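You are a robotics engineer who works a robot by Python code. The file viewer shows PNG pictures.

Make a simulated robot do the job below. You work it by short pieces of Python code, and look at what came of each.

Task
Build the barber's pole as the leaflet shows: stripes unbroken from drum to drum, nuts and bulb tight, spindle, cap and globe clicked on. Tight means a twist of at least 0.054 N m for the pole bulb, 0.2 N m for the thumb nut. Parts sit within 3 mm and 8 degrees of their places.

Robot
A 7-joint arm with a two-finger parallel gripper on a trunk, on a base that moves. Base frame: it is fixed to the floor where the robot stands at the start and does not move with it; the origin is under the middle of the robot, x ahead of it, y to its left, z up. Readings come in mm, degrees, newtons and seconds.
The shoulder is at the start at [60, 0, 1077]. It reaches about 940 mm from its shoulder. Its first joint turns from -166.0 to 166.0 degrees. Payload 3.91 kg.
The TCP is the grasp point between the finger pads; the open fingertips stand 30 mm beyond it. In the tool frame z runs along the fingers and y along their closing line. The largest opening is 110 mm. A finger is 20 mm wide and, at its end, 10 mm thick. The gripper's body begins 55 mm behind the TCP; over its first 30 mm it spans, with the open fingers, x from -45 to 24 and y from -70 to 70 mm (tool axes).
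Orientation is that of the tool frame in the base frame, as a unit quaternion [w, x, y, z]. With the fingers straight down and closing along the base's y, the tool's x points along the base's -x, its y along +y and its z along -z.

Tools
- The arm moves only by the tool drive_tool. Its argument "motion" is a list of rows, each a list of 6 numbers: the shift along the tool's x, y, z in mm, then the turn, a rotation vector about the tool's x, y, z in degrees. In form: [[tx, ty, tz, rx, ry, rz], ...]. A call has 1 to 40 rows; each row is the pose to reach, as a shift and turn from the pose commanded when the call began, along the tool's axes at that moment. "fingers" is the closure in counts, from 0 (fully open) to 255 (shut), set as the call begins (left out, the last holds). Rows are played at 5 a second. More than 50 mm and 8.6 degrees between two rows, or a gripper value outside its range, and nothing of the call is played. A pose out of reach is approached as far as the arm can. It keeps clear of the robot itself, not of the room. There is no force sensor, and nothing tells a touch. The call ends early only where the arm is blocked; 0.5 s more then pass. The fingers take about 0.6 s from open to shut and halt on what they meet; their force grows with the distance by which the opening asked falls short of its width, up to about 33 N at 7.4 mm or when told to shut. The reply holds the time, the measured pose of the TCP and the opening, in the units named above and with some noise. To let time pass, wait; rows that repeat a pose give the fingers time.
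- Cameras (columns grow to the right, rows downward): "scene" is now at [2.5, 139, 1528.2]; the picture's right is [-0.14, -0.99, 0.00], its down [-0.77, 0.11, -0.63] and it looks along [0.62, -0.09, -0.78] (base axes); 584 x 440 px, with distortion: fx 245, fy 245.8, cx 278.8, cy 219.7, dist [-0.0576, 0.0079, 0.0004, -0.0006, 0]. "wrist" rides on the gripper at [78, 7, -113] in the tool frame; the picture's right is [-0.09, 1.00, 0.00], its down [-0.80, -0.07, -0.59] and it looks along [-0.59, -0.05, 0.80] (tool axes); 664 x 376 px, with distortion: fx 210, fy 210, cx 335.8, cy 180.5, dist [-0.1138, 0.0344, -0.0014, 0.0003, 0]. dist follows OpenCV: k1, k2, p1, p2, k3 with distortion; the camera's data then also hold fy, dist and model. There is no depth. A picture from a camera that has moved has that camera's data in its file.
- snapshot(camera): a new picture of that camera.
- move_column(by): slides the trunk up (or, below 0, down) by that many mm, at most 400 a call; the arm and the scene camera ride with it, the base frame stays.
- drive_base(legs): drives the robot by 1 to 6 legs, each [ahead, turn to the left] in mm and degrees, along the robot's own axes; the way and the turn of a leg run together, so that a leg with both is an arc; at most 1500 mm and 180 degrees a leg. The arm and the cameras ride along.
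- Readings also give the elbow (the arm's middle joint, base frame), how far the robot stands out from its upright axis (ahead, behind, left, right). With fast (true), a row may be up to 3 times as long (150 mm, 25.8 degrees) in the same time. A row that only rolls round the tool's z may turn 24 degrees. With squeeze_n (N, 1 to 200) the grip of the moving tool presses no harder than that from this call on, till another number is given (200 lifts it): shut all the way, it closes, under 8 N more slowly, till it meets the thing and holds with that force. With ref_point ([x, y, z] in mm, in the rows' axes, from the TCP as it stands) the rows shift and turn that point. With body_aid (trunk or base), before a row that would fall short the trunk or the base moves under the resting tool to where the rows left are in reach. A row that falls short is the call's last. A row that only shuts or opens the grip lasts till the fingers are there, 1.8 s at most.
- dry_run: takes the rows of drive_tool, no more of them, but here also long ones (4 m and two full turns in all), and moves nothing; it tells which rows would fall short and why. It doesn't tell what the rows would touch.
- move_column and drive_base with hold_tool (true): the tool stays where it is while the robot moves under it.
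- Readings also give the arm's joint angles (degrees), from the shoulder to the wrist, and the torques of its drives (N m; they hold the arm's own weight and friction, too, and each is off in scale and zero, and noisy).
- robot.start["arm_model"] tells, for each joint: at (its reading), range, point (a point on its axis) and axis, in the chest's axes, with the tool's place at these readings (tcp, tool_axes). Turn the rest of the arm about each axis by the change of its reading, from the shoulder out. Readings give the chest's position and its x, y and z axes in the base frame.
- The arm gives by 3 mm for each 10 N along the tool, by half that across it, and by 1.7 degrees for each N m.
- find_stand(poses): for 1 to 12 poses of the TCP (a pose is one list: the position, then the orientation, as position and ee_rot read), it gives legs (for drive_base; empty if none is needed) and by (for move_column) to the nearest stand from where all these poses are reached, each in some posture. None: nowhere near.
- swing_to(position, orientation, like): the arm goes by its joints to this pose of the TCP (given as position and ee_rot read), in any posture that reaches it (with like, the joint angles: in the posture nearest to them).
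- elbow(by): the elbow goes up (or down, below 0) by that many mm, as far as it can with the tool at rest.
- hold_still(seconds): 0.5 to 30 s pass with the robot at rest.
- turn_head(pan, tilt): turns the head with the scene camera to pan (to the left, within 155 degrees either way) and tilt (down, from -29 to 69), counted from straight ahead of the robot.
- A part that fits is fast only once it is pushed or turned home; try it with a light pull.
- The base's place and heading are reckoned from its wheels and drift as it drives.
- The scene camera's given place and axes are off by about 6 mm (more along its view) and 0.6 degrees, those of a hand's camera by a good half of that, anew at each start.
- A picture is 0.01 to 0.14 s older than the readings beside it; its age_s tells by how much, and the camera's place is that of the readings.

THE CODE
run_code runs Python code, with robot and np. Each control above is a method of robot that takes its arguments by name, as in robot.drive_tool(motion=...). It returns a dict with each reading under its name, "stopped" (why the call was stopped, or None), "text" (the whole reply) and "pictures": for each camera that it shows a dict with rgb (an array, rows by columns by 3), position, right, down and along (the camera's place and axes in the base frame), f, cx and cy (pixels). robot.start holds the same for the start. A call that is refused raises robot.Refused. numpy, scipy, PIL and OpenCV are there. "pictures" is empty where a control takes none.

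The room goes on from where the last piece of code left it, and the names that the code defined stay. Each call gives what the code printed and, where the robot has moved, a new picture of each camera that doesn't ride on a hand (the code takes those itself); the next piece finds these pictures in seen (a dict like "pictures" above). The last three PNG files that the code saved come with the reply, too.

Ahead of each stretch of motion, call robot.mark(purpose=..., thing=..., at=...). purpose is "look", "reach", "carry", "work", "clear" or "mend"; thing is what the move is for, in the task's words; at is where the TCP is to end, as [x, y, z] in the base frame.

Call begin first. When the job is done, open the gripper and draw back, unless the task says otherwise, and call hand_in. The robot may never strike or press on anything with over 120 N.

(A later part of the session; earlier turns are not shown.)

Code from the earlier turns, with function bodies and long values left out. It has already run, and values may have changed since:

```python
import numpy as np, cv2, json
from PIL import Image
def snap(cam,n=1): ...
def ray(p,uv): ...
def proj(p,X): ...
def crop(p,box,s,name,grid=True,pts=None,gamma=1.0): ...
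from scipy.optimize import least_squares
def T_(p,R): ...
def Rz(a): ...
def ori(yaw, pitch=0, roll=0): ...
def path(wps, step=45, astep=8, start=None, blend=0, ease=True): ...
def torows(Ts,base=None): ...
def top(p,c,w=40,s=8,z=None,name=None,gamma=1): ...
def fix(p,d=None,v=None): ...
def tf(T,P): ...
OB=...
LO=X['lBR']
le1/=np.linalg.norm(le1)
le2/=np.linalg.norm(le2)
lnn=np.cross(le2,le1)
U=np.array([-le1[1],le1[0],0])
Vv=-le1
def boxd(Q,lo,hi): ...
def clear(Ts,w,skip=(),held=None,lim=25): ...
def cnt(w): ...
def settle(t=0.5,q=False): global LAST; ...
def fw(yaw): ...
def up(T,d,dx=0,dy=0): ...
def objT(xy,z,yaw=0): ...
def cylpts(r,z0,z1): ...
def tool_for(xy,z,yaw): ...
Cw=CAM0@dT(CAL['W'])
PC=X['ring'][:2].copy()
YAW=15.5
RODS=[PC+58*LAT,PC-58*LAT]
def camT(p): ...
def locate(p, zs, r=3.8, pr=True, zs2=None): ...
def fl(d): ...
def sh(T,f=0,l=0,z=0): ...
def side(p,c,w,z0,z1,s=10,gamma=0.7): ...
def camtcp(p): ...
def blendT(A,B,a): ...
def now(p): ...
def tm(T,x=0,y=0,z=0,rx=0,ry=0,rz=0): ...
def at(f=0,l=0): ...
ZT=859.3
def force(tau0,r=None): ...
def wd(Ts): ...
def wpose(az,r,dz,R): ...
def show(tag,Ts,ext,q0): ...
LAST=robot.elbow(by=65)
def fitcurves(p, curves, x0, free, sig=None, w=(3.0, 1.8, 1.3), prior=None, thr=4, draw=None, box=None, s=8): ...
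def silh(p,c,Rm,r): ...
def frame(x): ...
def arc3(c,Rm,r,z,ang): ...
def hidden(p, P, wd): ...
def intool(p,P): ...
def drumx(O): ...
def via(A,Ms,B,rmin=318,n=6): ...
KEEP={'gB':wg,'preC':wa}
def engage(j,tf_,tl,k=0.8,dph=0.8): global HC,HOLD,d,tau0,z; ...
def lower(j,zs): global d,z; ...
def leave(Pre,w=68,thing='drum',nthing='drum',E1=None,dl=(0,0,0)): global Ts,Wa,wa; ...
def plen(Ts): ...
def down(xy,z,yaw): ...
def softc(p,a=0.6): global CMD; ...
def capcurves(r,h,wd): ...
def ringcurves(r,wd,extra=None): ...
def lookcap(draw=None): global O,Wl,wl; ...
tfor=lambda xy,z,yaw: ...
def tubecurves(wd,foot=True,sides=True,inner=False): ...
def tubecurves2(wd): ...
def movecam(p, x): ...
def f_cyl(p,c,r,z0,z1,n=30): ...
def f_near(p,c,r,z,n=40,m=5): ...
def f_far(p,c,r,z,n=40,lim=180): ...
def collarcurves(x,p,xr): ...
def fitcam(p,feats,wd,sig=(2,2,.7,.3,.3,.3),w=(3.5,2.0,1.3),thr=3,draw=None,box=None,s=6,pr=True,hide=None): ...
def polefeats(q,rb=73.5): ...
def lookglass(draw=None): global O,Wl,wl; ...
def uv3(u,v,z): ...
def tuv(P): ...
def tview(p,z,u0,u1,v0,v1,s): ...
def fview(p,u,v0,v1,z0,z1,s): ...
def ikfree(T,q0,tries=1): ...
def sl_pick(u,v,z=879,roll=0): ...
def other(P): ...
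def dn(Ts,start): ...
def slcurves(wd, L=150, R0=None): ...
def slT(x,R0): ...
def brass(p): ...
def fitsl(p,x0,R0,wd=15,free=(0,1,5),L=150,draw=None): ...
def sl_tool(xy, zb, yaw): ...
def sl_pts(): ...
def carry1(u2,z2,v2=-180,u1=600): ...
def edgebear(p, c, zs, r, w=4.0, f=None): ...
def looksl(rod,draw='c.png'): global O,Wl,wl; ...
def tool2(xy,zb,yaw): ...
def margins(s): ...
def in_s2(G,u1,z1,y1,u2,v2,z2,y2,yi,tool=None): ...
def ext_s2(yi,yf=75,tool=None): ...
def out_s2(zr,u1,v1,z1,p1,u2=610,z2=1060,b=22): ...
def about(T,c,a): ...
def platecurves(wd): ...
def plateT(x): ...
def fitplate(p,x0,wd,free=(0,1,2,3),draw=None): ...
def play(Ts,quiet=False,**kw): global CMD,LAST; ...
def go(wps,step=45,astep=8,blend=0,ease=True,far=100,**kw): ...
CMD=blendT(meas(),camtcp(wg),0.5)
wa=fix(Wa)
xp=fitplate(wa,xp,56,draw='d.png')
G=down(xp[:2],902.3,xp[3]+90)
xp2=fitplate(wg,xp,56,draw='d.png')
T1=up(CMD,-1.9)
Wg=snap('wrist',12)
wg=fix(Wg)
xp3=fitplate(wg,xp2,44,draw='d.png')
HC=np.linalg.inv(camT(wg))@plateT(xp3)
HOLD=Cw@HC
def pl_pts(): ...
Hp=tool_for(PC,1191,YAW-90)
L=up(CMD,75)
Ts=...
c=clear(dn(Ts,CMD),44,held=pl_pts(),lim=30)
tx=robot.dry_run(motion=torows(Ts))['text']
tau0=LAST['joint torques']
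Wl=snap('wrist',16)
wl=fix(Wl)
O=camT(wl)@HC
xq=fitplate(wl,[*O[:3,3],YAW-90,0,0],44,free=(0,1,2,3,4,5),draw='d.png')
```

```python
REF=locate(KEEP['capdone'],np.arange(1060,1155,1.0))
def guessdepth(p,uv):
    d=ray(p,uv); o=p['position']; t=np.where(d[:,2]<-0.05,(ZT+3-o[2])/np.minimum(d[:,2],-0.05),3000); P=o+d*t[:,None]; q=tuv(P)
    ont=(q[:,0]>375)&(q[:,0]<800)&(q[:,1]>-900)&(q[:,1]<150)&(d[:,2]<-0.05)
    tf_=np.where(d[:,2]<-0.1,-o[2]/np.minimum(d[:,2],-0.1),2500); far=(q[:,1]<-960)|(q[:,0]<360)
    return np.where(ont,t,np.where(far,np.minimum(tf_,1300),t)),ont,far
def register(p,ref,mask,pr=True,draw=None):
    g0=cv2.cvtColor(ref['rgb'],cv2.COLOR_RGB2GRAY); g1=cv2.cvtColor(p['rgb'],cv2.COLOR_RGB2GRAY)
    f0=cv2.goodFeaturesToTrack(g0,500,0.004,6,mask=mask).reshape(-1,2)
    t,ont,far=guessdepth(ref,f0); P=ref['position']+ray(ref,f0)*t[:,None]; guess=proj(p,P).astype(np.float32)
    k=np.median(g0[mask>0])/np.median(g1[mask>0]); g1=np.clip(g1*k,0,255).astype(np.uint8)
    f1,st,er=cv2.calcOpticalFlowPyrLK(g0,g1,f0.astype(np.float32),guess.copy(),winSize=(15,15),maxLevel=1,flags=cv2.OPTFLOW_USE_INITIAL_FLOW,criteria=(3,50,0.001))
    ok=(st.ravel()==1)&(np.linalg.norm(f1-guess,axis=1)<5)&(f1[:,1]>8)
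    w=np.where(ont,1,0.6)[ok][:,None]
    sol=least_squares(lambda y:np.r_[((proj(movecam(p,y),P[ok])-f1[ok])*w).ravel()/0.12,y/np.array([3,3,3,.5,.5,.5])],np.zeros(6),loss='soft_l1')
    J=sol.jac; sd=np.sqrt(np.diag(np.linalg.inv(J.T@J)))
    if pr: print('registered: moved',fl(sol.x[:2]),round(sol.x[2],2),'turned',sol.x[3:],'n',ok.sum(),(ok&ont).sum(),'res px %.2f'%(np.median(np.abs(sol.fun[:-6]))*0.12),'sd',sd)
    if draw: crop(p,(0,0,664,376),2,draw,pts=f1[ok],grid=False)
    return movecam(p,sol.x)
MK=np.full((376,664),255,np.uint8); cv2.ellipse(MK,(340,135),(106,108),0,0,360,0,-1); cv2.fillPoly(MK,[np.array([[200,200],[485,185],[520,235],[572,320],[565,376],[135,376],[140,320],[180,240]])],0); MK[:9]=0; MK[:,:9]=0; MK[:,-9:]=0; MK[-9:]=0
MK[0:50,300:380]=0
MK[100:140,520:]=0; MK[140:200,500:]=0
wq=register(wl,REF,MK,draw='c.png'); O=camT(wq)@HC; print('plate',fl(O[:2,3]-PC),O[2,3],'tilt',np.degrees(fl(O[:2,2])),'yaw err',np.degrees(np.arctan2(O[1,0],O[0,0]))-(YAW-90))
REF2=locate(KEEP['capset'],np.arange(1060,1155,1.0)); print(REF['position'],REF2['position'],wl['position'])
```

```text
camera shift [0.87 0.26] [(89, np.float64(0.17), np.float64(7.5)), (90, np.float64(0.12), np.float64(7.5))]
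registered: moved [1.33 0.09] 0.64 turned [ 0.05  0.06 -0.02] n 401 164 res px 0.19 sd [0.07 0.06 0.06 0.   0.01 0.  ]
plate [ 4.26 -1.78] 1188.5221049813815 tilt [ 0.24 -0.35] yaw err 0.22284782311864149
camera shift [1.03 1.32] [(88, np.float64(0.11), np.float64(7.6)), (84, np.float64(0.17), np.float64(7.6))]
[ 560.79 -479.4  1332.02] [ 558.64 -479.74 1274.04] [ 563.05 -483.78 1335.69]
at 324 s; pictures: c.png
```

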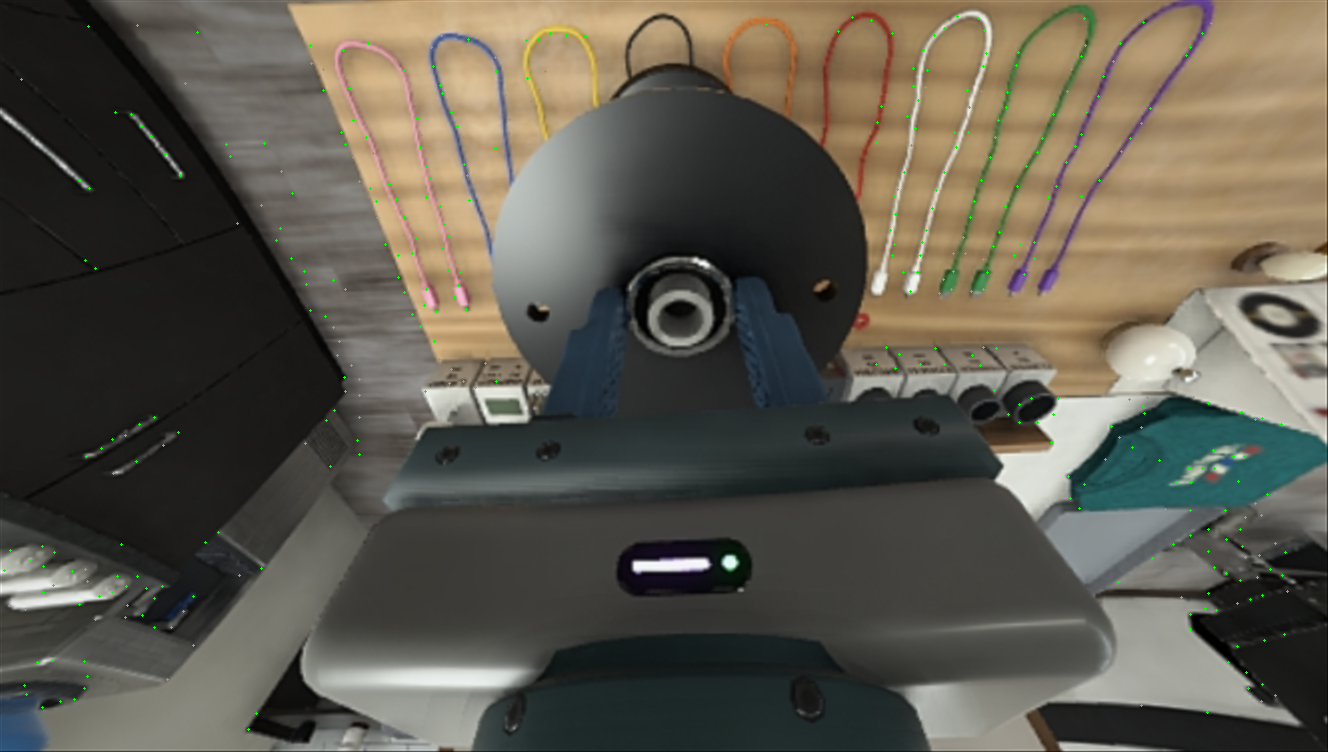

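```python
def lookplate(ref=None):
    global Wl,wl,O,wq
    Wl=snap('wrist',12); wl=fix(Wl); wq=register(wl,REF if ref is None else ref,MK); O=camT(wq)@HC
    xq,n,e=fitcurves(wq,platecurves(44),[*O[:3,3],np.degrees(np.arctan2(O[1,0],O[0,0])),0,0,73.8,58],(0,1,2,3,4,5),w=(3,2,1.3))
    print('plate',fl(O[:2,3]-PC),'z %.2f'%O[2,3],'tilt',np.degrees(fl(O[:2,2])),'yaw err %.2f'%(np.degrees(np.arctan2(O[1,0],O[0,0]))-(YAW-90)),'| refit',fl(xq[:2]-PC),'z %.2f'%xq[2],'tilt',np.degrees(fl(plateT(xq)[:2,2])),'| force',force(tau0))
def toward(O,Od,k=0.9):
    # the command that takes the held thing from O toward Od
    T=blendT(O,Od,k)@np.linalg.inv(O)@CMD; assert np.linalg.norm(T[:3,3]-CMD[:3,3])<40; return T
T1=toward(O,objT(PC,O[2,3]-2,YAW-90),0.95)
r=play([blendT(CMD,T1,0.6),T1],quiet=True); settle(); tau0=LAST['joint torques']
lookplate()
```

```text
t 325.5 pos [ 634.7 -463.8 1220.2] err [ 2.05 -1.07 -1.31] aerr [ 0.02  0.05 -0.05] grip 43.6 stopped None
  q [45.2, 20.9, -15.0, 87.9, 5.8, 71.5, -64.7] tau [-0.24, -18.04, -0.1, -9.25, -0.02, -0.08, 0.11] chest [210.6, -113.8, 1156.1] elbow [403.1, -202.8, 1499.7]
registered: moved [2.27 0.54] -0.24 turned [-0.03  0.06 -0.01] n 409 163 res px 0.17 sd [0.06 0.06 0.06 0.   0.01 0.  ]
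plate [-1.06  0.69] z 1187.22 tilt [-0.2   0.28] yaw err -0.27 | refit [-1.06  0.68] z 1187.24 tilt [-0.08  0.33] | force [0. 0. 0.]
at 325 s; pictures: scene
```

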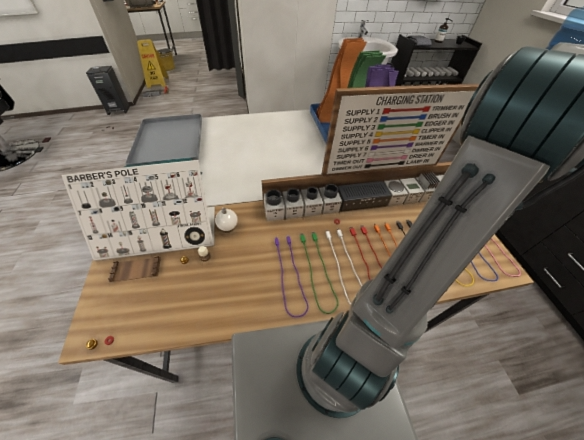

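```python
T1=toward(O,objT(PC,O[2,3],YAW-90),0.65); T1=up(T1,-2); T2=up(T1,-7)
r=play([T1]+[blendT(T1,T2,a) for a in (0.3,0.55,0.8,1)],quiet=True); settle()
lookplate()
crop(Wl,(250,125,430,175),7,'c.png',gamma=0.6);
```

```text
t 327.3 pos [ 633.9 -463.6 1211.9] err [ 0.36 -0.53 -0.62] aerr [-0.01 -0.11 -0.11] grip 43.6 stopped None
  q [45.2, 21.4, -14.9, 88.6, 6.0, 70.5, -64.9] tau [0.51, -18.1, -0.4, -8.66, -0.31, -0.08, 0.05] chest [210.6, -113.7, 1156.1] elbow [404.7, -204.6, 1496.9]
registered: moved [0.13 1.39] 1.14 turned [-0.08 -0.21 -0.21] n 383 158 res px 0.20 sd [0.06 0.06 0.06 0.   0.01 0.  ]
plate [-1.5   0.33] z 1179.17 tilt [-0.39  0.38] yaw err -0.28 | refit [-1.55  0.4 ] z 1179.17 tilt [-0.39  0.58] | force [-1.37 -0.06 -0.36]
at 327 s; pictures: scene, c.png
```

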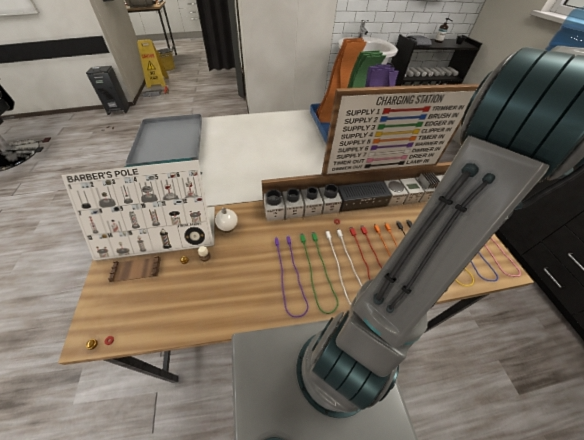

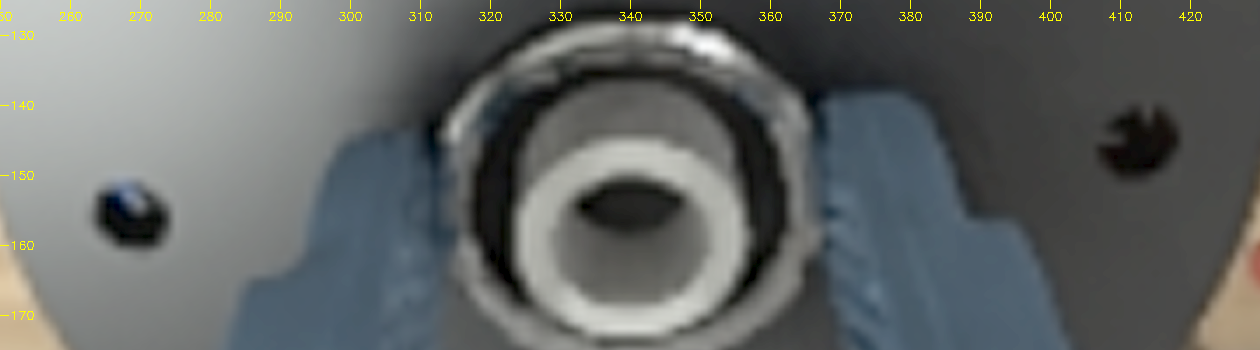

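```python
T1=sh(CMD,0.9,-0.1,-2); T2=up(T1,-15.5)
r=play([T1]+[blendT(T1,T2,a) for a in (0.2,0.42,0.64,0.82,0.93,1)],quiet=True); settle()
lookplate()
crop(Wl,(240,40,440,190),6,'c.png',gamma=0.6);
```

```text
t 329.5 pos [ 636.1 -464.7 1193.9] err [ 1.66 -1.77 -1.12] aerr [ 0.2   0.04 -0.11] grip 43.6 stopped None
  q [45.3, 22.3, -14.8, 90.1, 6.3, 68.3, -65.3] tau [-0.34, -18.87, -0.14, -9.0, -0.06, -0.14, 0.14] chest [210.6, -113.8, 1156.1] elbow [411.1, -206.8, 1490.9]
registered: moved [0.65 1.14] 0.99 turned [-0.13 -0.27 -0.  ] n 351 157 res px 0.37 sd [0.1  0.09 0.07 0.01 0.01 0.01]
plate [-1.51  0.47] z 1161.89 tilt [-0.33  0.1 ] yaw err -0.05 | refit [-1.74  0.44] z 1161.63 tilt [-0.78  0.11] | force [-0.27  0.49  1.03]
at 330 s; pictures: scene, c.png
```

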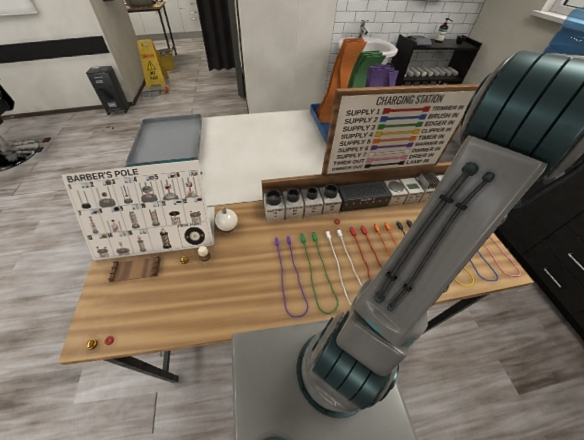

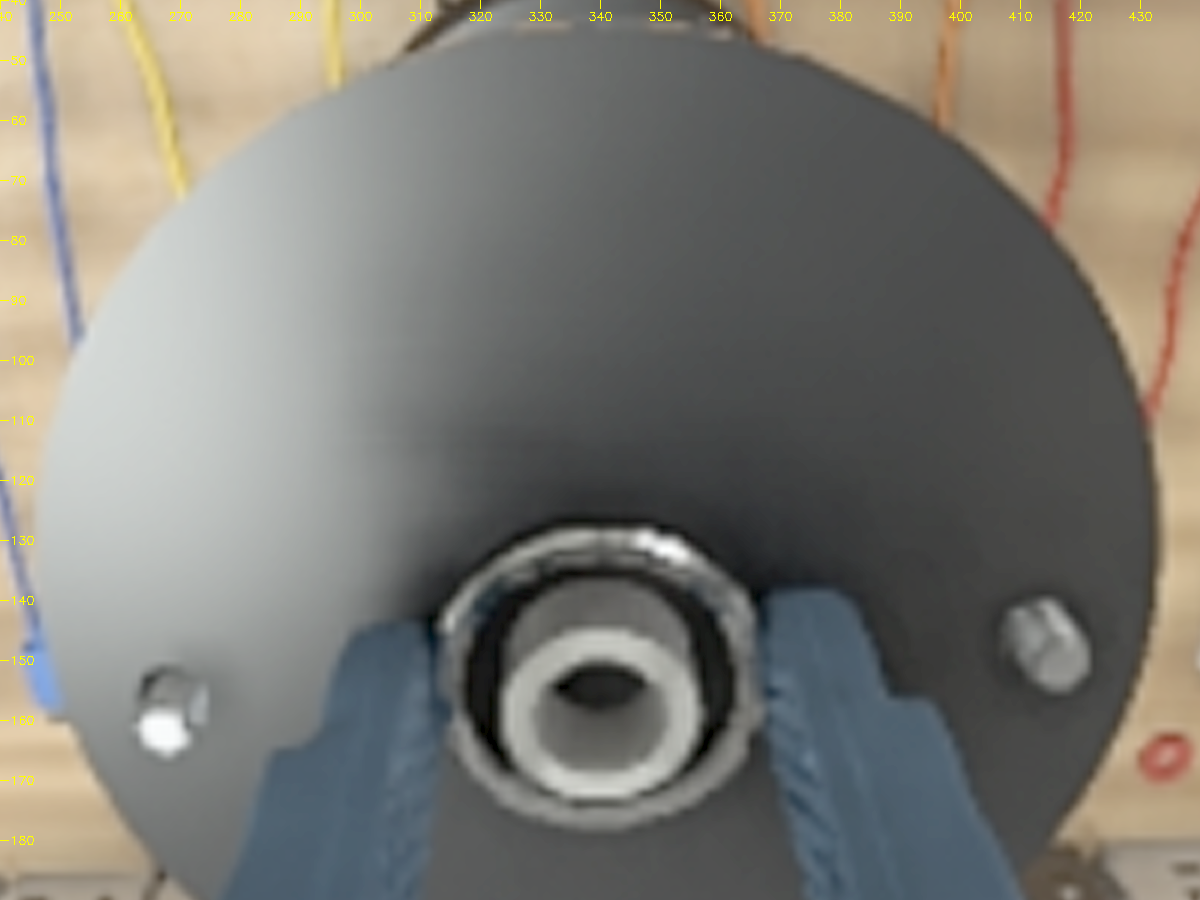

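```python
tau1=LAST['joint torques']; z_before=O[2,3]
T2=up(CMD,-5.5)
r=play([blendT(CMD,T2,a) for a in (0.4,0.75,1)],quiet=True); settle()
lookplate(); print('force since last',force(tau1))
crop(Wl,(240,120,440,185),6,'c.png',gamma=0.6);
```

```text
t 330.8 pos [ 635.7 -464.7 1190.3] err [ 1.26 -1.77  0.78] aerr [ 0.08  0.14 -0.11] grip 43.6 stopped None
  q [45.4, 22.5, -14.7, 90.5, 6.3, 67.7, -65.3] tau [-0.24, -16.21, -0.16, -7.42, -0.09, -0.05, 0.09] chest [210.4, -113.6, 1156.1] elbow [413.7, -206.9, 1495.1]
registered: moved [-0.32  1.32] 0.22 turned [-0.1  -0.25 -0.03] n 347 156 res px 0.40 sd [0.1  0.09 0.08 0.01 0.01 0.01]
plate [-2.19  0.69] z 1158.10 tilt [-0.38  0.17] yaw err -0.09 | refit [-2.04  0.64] z 1158.23 tilt [0.28 0.26] | force [-0.55  0.48 -4.  ]
force since last [-0.28 -0.01 -5.04]
at 331 s; pictures: scene, c.png
```

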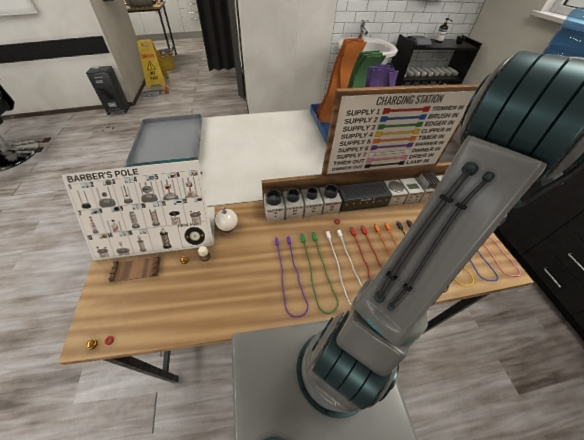

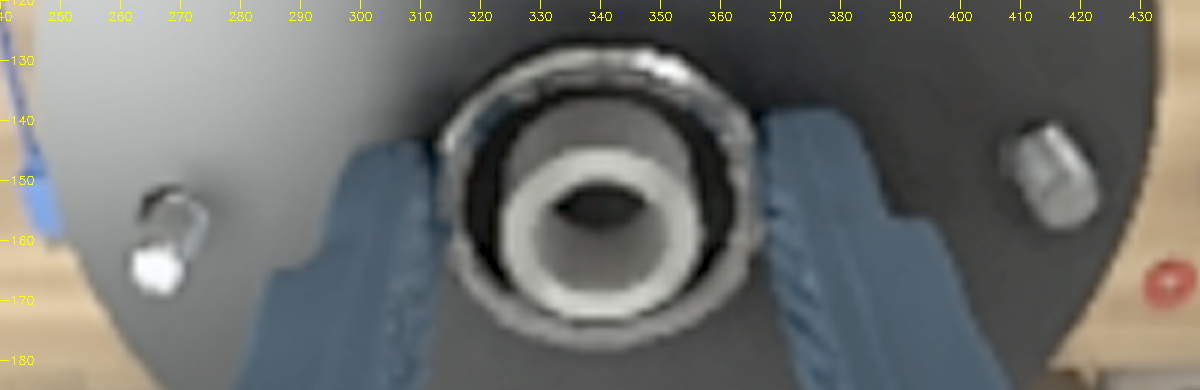

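```python
Wprev=Wl
T2=up(CMD,-3.5)
r=play([blendT(CMD,T2,a) for a in (0.5,1)],quiet=True); settle()
lookplate(); print('force since',force(tau1)); KEEP['plateset']=wl
O=camT(wl)@HC; xq,n,e=fitcurves(wl,platecurves(44),[*O[:3,3],YAW-90,0,0,73.8,58],(0,1,2,3,4,5),w=(3,2,1.3)); print('raw',fl(xq[:2]-PC),xq[2:6],np.degrees(fl(plateT(xq)[:2,2])))
Image.fromarray(np.vstack([crop(p,(240,130,440,180),6,None,gamma=0.6) for p in (Wprev,Wl)])).save('c.png')
S=fix(snap('scene',12)); crop(S,(395,170,520,290),8,'s.png',gamma=0.7);
```

```text
t 331.8 pos [ 635.7 -464.6 1190.3] err [ 1.26 -1.67  4.28] aerr [ 0.09  0.02 -0.11] grip 43.6 stopped None
  q [45.4, 22.6, -14.7, 90.4, 6.3, 67.7, -65.3] tau [-0.05, -12.92, -0.01, -5.29, -0.13, -0.09, 0.09] chest [210.1, -113.3, 1156.2] elbow [413.7, -206.9, 1495.1]
registered: moved [-0.18  1.59] 0.36 turned [-0.12 -0.23 -0.05] n 347 158 res px 0.37 sd [0.1  0.1  0.07 0.01 0.01 0.01]
plate [-2.11  1.01] z 1158.14 tilt [-0.38  0.19] yaw err -0.10 | refit [-1.98  0.97] z 1158.23 tilt [0.18 0.23] | force [ -0.69   0.17 -10.49]
force since [ -0.42  -0.32 -11.52]
raw [-2.3  -0.14] [1157.58  -74.97   -0.1     0.37] [ 0.38 -0.01]
at 332 s; pictures: scene, c.png, s.png
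```

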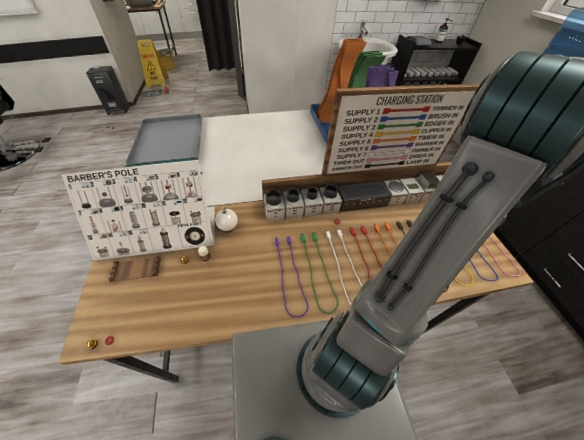

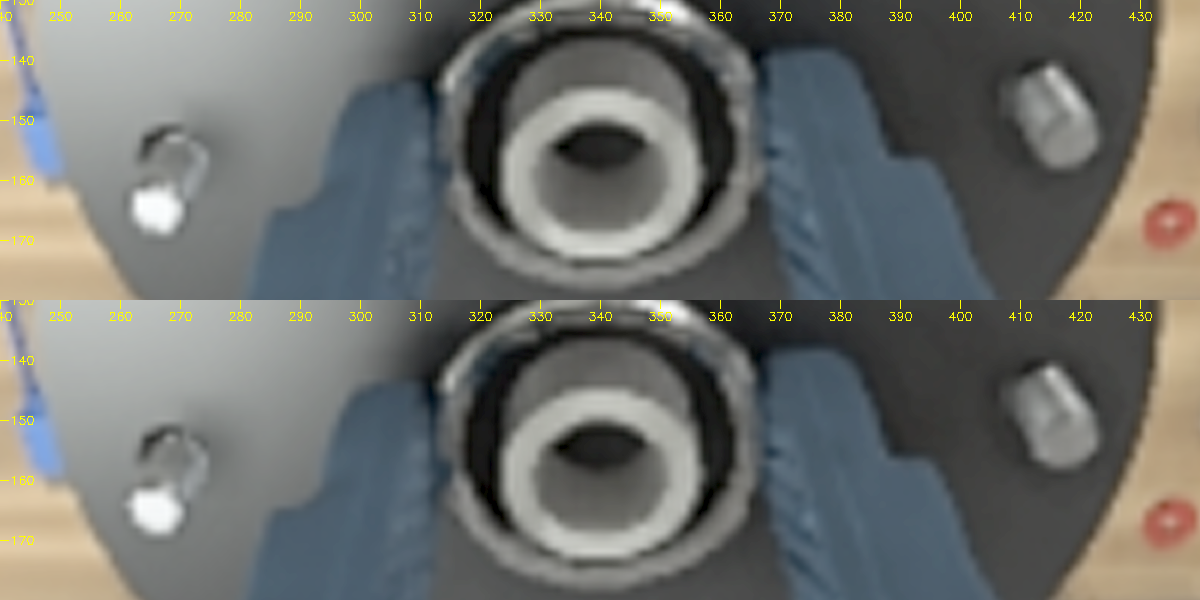

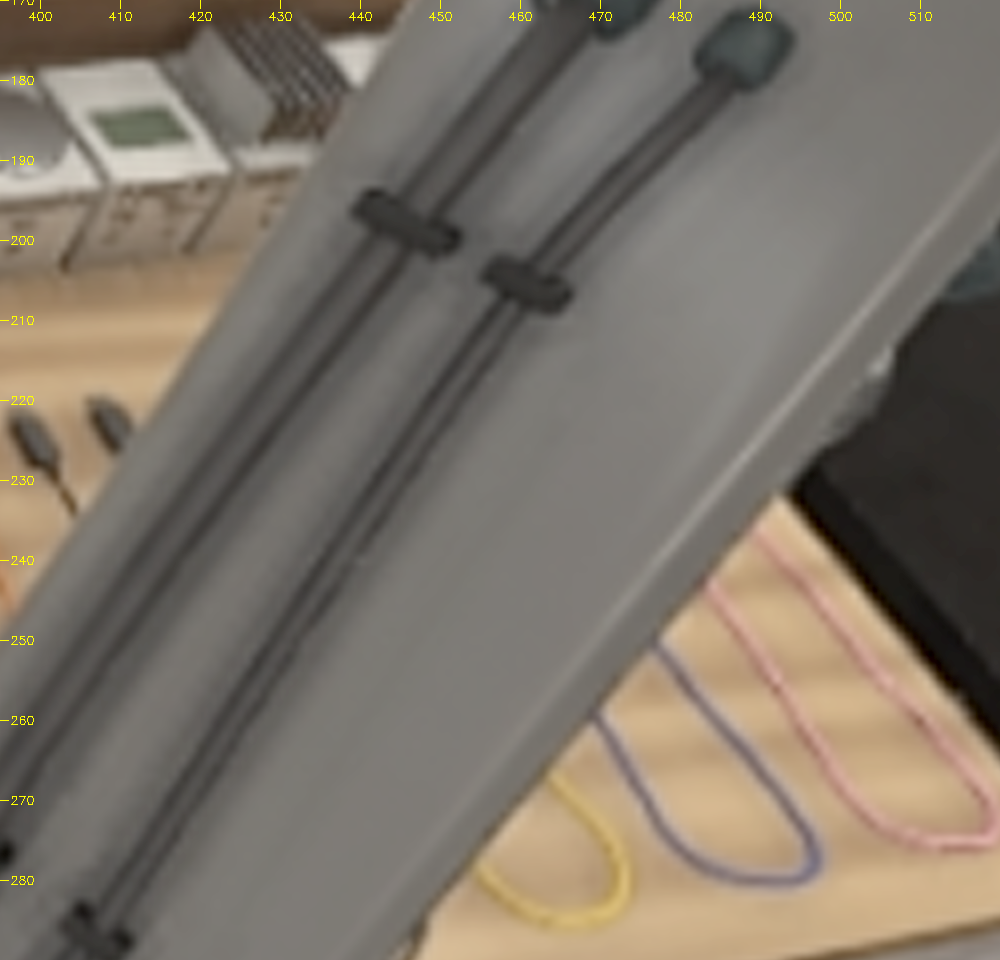

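```python
w2=np.array([794.8,-176.])
Image.fromarray(np.hstack([top(p,[*w2,ZT+4],25,8) for p in (REF2,KEEP['glassset'],KEEP['topE'])])).save('c.png')
Image.fromarray(np.vstack([np.hstack([tview(p,z,700,880,-440,-250,3.2) for p in (KEEP['glassdone'],REF)]) for z in (925,955)])).save('d.png')
Image.fromarray(np.vstack([fview(p,u,-480,-200,850,990,3.5) for p,u in ((KEEP['gdC'],790),(KEEP['preE'],790))])).save('s.png')
Image.fromarray(np.vstack([np.hstack([side(KEEP[k],(317.5,503),20,852,872,s=14,gamma=0.9),side(KEEP[k],(303,548),22,852,890,s=14,gamma=0.9)[-280:]]) for k in ('gB','gdA')])).save('w.png')
```

```text
at 332 s; pictures: d.png, s.png, w.png
```

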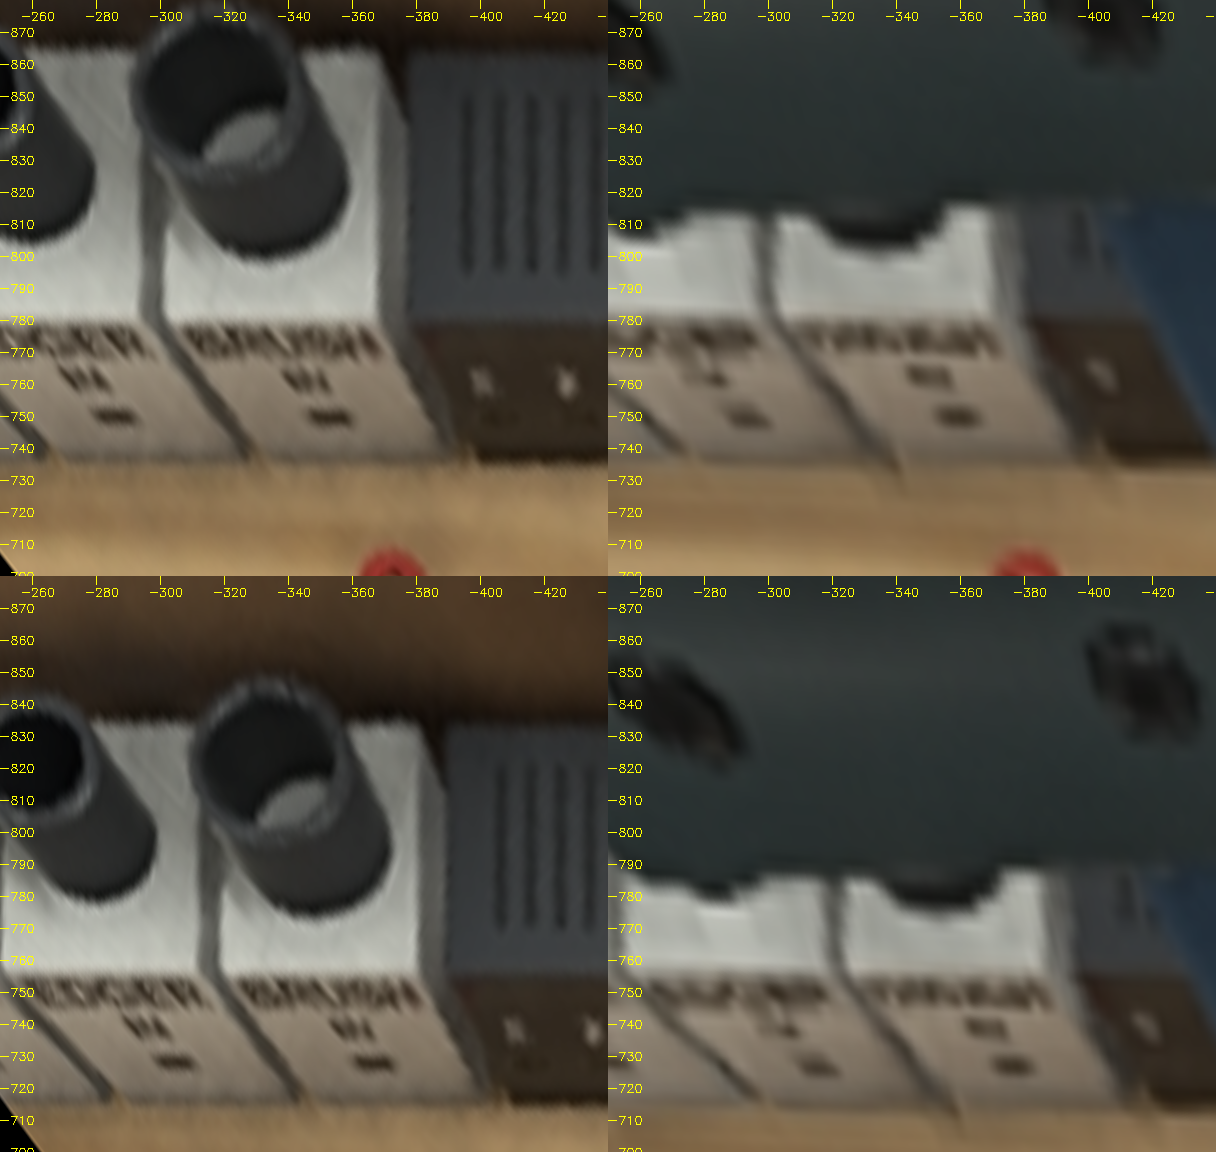

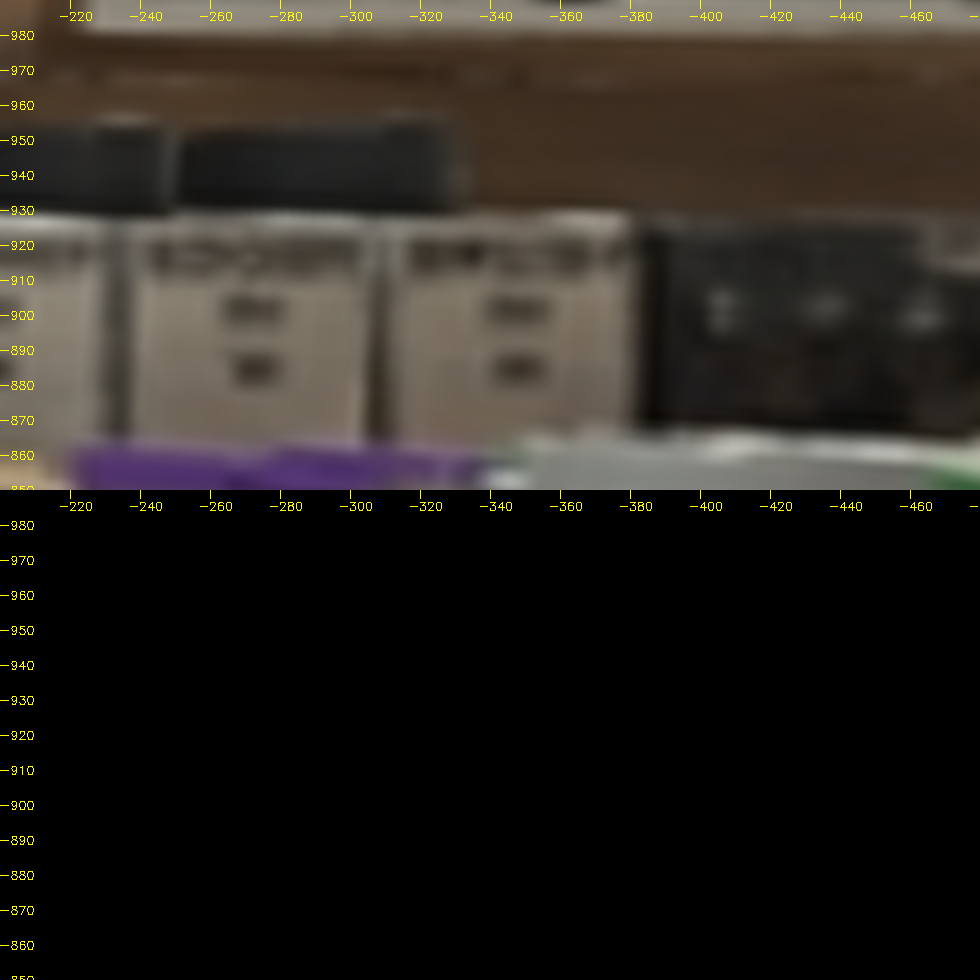

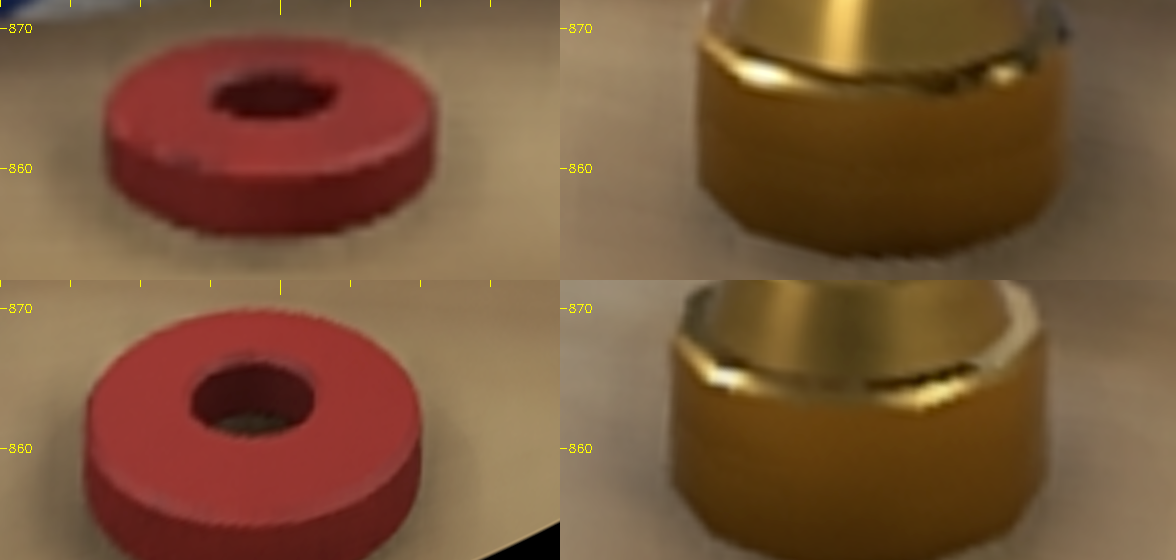

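```python
def other(P):
    Q=np.c_[(P-LO)@le1,(P-LO)@le2,(P-LO)@lnn]; uv=np.c_[P@U,P@Vv,P[:,2]]
    return {'leaflet':boxd(Q,[-430,-5,0],[2,305,60]),'table':boxd(uv,[375,-940,800],[900,560,ZT]),'station':boxd(uv,[780,-930,ZT],[900,-65,927]),'cups':boxd(uv,[798,-930,ZT],[900,-65,965]),'sign':boxd(uv,[862,-750,ZT],[900,-200,1300]),'rack':boxd(uv,[605,305,ZT],[682,462,877])}
OB['top']=(*PC,75,1149,1160.3); OB['ring']=(*PC,22,1160,1167); OB['socket']=(*PC,12.3,1160,1175)
S0=up(CMD,4.0); A1=up(S0,40); G=down(w2,ZT+31,12.8); Pre=up(G,30)
T_s=path([T_(np.r_[at(40,110),1228],ori(14,0)),up(Pre,110,-22,-12),Pre],blend=45,start=A1)
c=clear(dn(T_s,A1)+path([G],start=Pre,step=10),54,lim=30); s=show('out',T_s,path([G],start=Pre),LAST['joint angles']); tx=robot.dry_run(motion=torows(T_s))['text']; print(tx)
assert 'every row' in tx and all(v[0]>10 for k,v in c.items() if k[1]!='table')
robot.mark(purpose='clear',thing='top plate',at=[float(v) for v in A1[:3,3]])
play([S0,up(S0,2),up(S0,20),A1],quiet=True,fingers=cnt(54))
Wt=snap('wrist',10); KEEP['platedone']=fix(Wt)
robot.mark(purpose='reach',thing='washer',at=[float(v) for v in G[:3,3]])
r=play(T_s,fingers=cnt(38)); settle(q=True); Wa=snap('wrist',10); wa=fix(Wa); KEEP['prew2']=wa; print(camtcp(wa)[:3,3]-CMD[:3,3])
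def washcurves(wd):
  # x: centre of foot (3), unused, tilts, radius, height
  def curves(x,p,xr):
    c,Rm=frame(x); xm=x if xr is None else xr; a0,ha,dz=silh(p,*frame(xm),12); out=[]
    out.append((*arc3(c,Rm,x[6],0.3,a0+np.linspace(-ha+5,ha-5,36)),np.ones(36,bool)))
    out.append((*arc3(c,Rm,x[6],x[7]-0.3,a0+np.linspace(ha+3,357-ha,44)),np.ones(44,bool)))
    if xr is None: out=[(P,T,m&~hidden(p,P,wd)) for P,T,m in out]
    return out
  return curves
xw,n,e=fitcurves(wa,washcurves(38),[*w2,ZT,0,0,0,12,4],(0,1,6),w=(6,3,1.5),draw='d.png',s=14); print(xw,n,e)
xq=fitplate(KEEP['platedone'],[*PC,1158,YAW-90,0,0],54,free=(0,1,2,3,4,5),draw='c.png'); print(fl(xq[:2]-PC))
Image.fromarray(Wa['rgb']).resize((1328,752)).save('w.png')
```

```text
clear 47 {('finger', 'socket'): (24.2, 3), ('finger', 'rod1'): (29.3, 2), ('finger', 'top'): (23.8, 10), ('body', 'cups'): (17.0, 46), ('finger', 'table'): (1.0, 46), ('body', 'station'): (18.3, 46)}
out L 482 end [ 17.  46.  -4.  99.   5.  35. -25.] ext [  17.   50.   -4.   98.    6.   32.  -25.  583. -132. 1373.] j2 13..50 j4max 105 err 0.1
every row is in reach
t 336.1 pos [ 795.9 -176.3  919.5] err [ 1.1 -0.3 -0.8] aerr [ 0.01 -0.11  0.3 ] grip 38.3 stopped None
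  q [16.8, 46.4, -3.9, 99.1, 5.1, 34.6, -25.2] tau [0.09, -22.86, 0.63, -5.88, 0.02, -0.12, 0.07] chest [210.7, -113.7, 1156.1] elbow [568.6, -130.2, 1392.0]
[ 0.71 -1.31 -1.32]
[ 794.77 -175.54  859.3     0.      0.      0.     11.88    4.  ] 80 0.10352267487676298
plate [ 636.34 -465.38 1158.14  -74.91   -0.15    0.57] 136 0.2 in tool [-1.06  0.25 71.59] hole line 0.3 tilt [-0.82 -0.07]
[-1.28 -1.51]
at 337 s; pictures: scene, d.png, c.png, w.png
```

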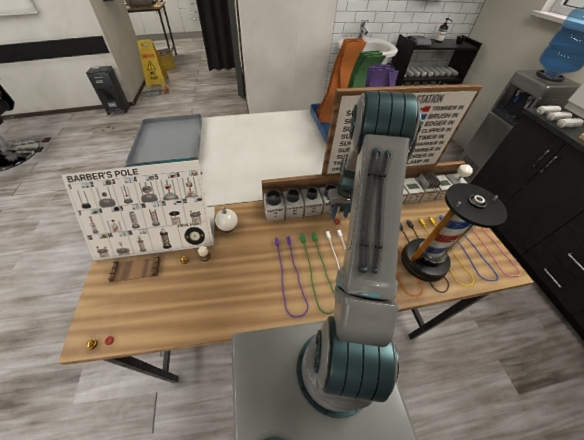

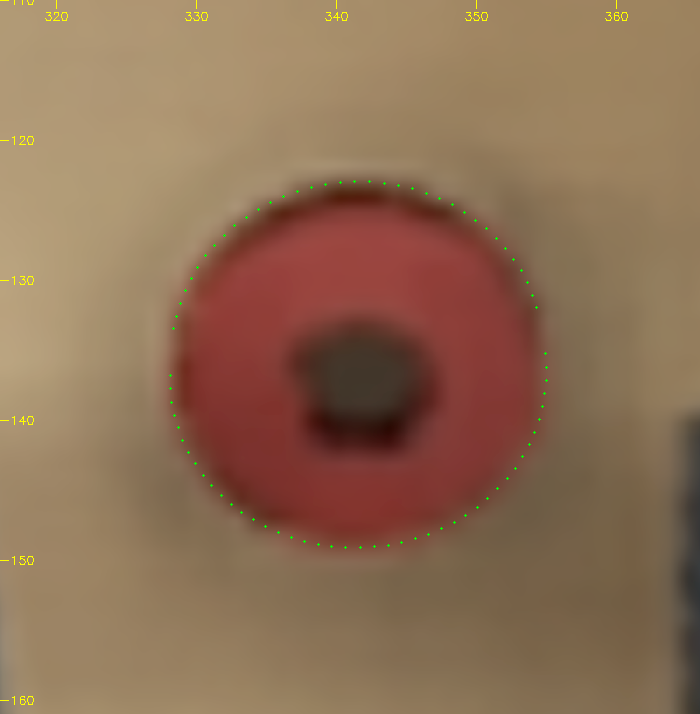

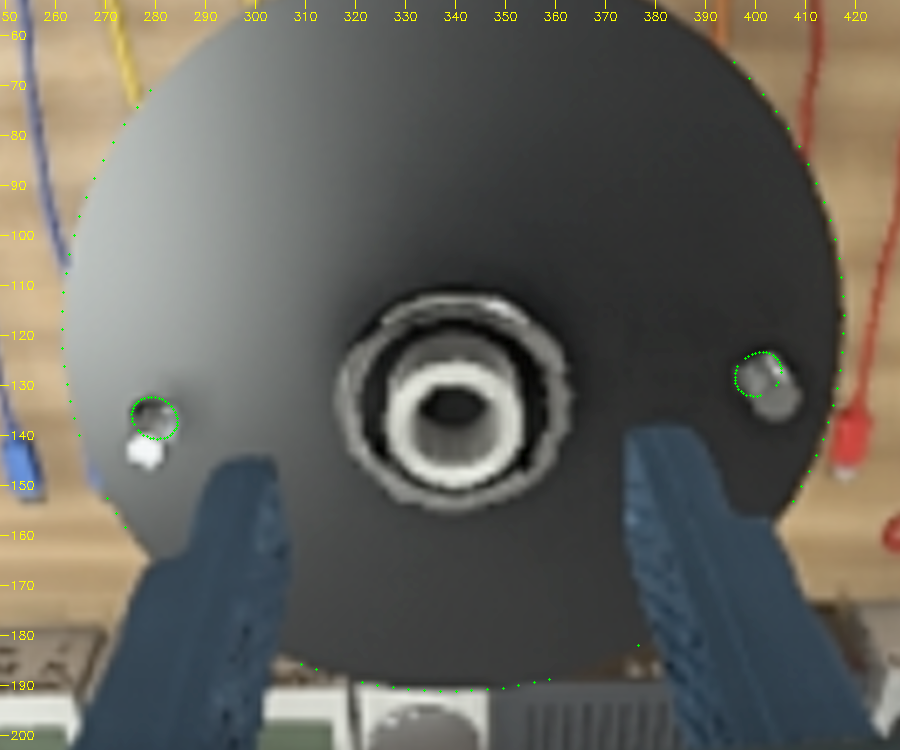

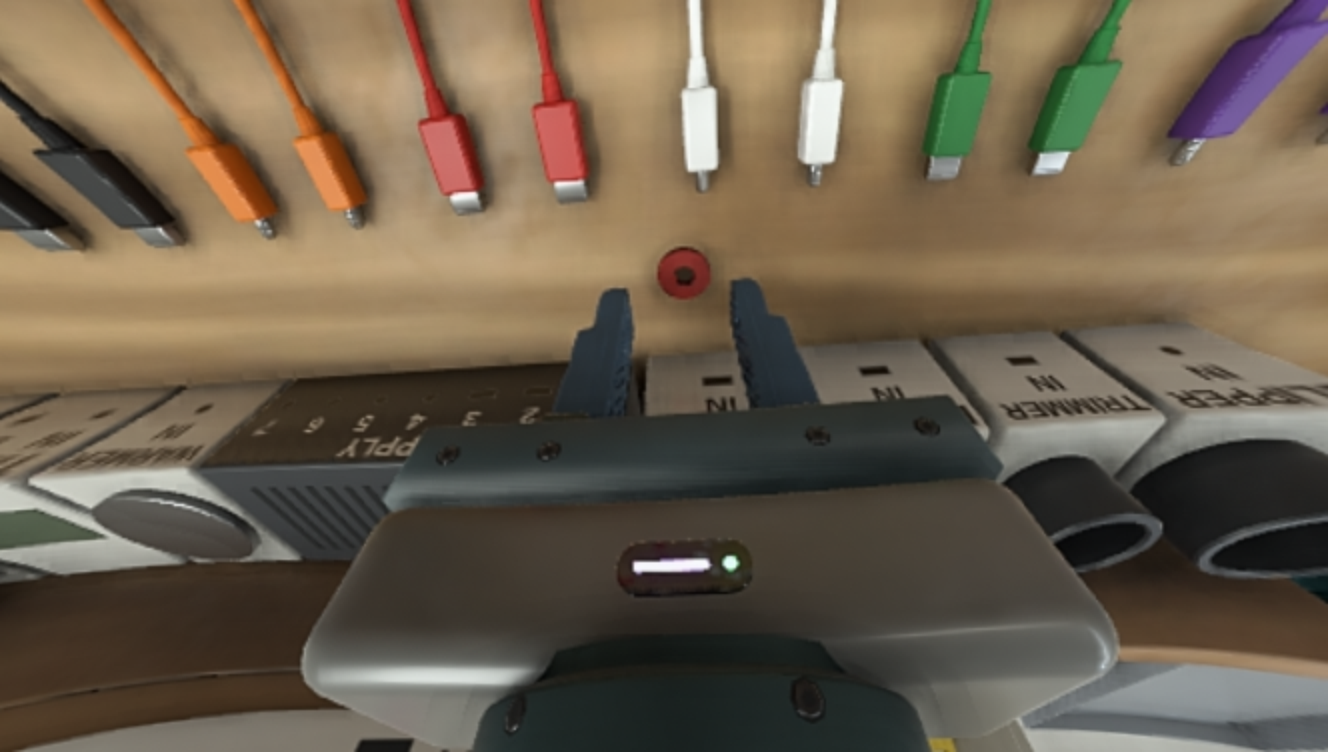

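```python
def takewasher(xw,yaw):
    global G,Wg,wg,tauW,xw2
    softc(wa,0.6); tauW=LAST['joint torques']
    G=down(xw[:2],ZT+30.6,yaw)
    r=go([up(G,8),G],step=12,far=45,quiet=True); settle()
    Wg=snap('wrist',10); wg=fix(Wg); print('cam err',camtcp(wg)[:3,3]-G[:3,3],'force',force(tauW))
    xw2,n,e=fitcurves(wg,washcurves(38),xw,(0,1),w=(3,1.5),draw='d.png',s=14); print(xw2,n,e,'in tool',intool(wg,xw2[:3]))
takewasher(xw,12.8)
```

```text
t 338.0 pos [ 795.1 -175.7  891. ] err [ 0.33 -0.16  1.1 ] aerr [ 0.09  0.24 -0.28] grip 38.3 stopped None
  q [16.8, 49.8, -3.8, 98.5, 5.4, 32.1, -24.8] tau [-0.35, -21.27, 0.49, -5.26, -0.04, -0.21, 0.12] chest [210.2, -113.6, 1156.1] elbow [580.9, -133.9, 1370.4]
cam err [-1.09 -0.53 -1.15] force [ 0.41 -0.   -2.78]
[ 793.42 -174.87  859.3     0.      0.      0.     11.88    4.  ] 80 0.19623648631170942 in tool [-0.14  1.19 29.45]
at 338 s; pictures: scene, d.png
```

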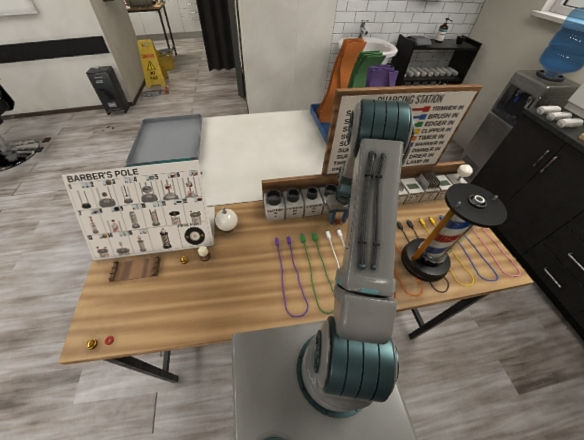

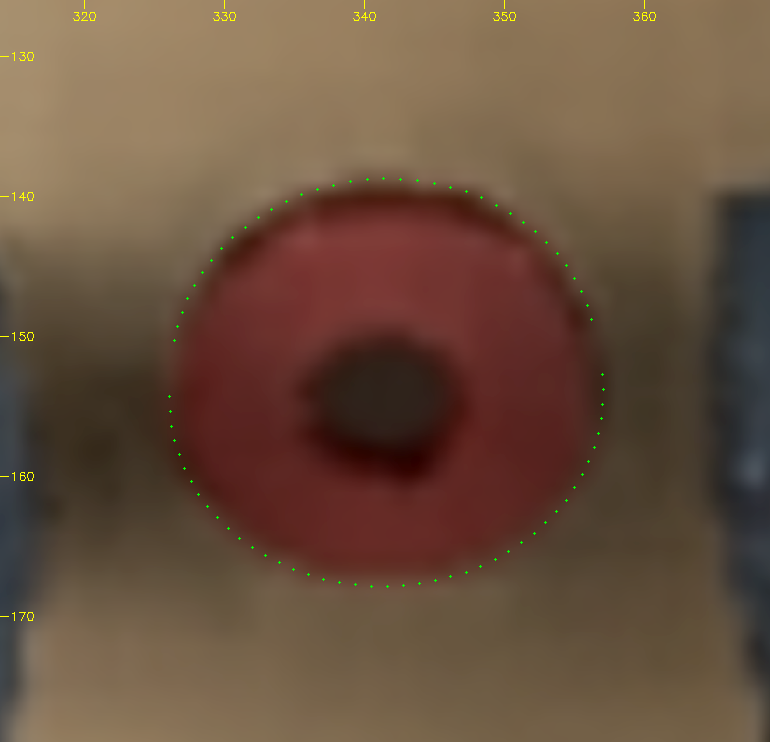

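```python
def closewasher(lift):
    global Wg,wg,HC,HOLD,CMD
    T1=up(tm(CMD,y=float(np.clip(0.5*intool(wg,xw2[:3])[1],-1,1))),lift)
    play([T1]*2,fingers=255,squeeze_n=20,quiet=True); settle()
    Wg=snap('wrist',10); wg=fix(Wg); Tc=camtcp(wg)
    xw3,n,e=fitcurves(wg,washcurves(24),[*tf(Tc,[[0,0,30.2]])[0],0,0,0,11.9,4],(0,1),w=(3,1.5),draw='d.png',s=14); print(xw3,n,e,'in tool',intool(wg,xw3[:3]))
    yaw=np.degrees(np.arctan2(-Tc[1,0],-Tc[0,0]))
    HC=np.linalg.inv(camT(wg))@T_(xw3[:3],Rz(yaw)); HOLD=Cw@HC; CMD=blendT(CMD,now(wg),0.4)
closewasher(0.6)
STUD=[c+(-1.0)*fw(YAW)[:2] for c in RODS]
Hw_=tool_for(STUD[0],1177,YAW)
Ts=path([up(CMD,60,-8,-3),T_(np.r_[at(50,150),1215],ori(14,0)),tool_for(at(0,66),1194,YAW),Hw_],blend=30)
c=clear(dn(Ts,CMD),24,held=tf(HOLD,cylpts(12,0,4)),lim=25); s=show('in',Ts,[Hw_],LAST['joint angles']); tx=robot.dry_run(motion=torows(Ts))['text']; print(tx)
```

```text
t 339.7 pos [ 795.2 -175.5  891. ] err [ 0.56 -0.54  0.5 ] aerr [-0.01  0.11 -0.17] grip 22.9 stopped None
  q [16.8, 49.8, -3.8, 98.6, 5.4, 32.0, -24.8] tau [-0.29, -22.39, 0.29, -5.65, -0.06, -0.05, 0.1] chest [210.5, -113.7, 1156.1] elbow [579.3, -131.7, 1373.3]
[ 793.96 -175.91  858.55    0.      0.      0.     11.9     4.  ] 57 0.11646157138423727 in tool [-0.22 -0.1  30.2 ]
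clear 41 {('finger', 'table'): (12.7, 0), ('body', 'cups'): (18.6, 0), ('held', 'table'): (12.5, 0), ('finger', 'rod1'): (10.7, 40), ('held', 'rod1'): (9.9, 40), ('finger', 'top'): (16.8, 40), ('finger', 'ring'): (17.4, 40), ('finger', 'socket'): (23.9, 40), ('held', 'top'): (16.7, 40)}
in L 470 end [ 41.  15. -14.  99.   4.  67. -60.] ext [  41.   15.  -14.   99.    4.   67.  -60.  380. -173. 1515.] j2 9..47 j4max 109 err 0.1
every row is in reach
at 340 s; pictures: scene, d.png
```

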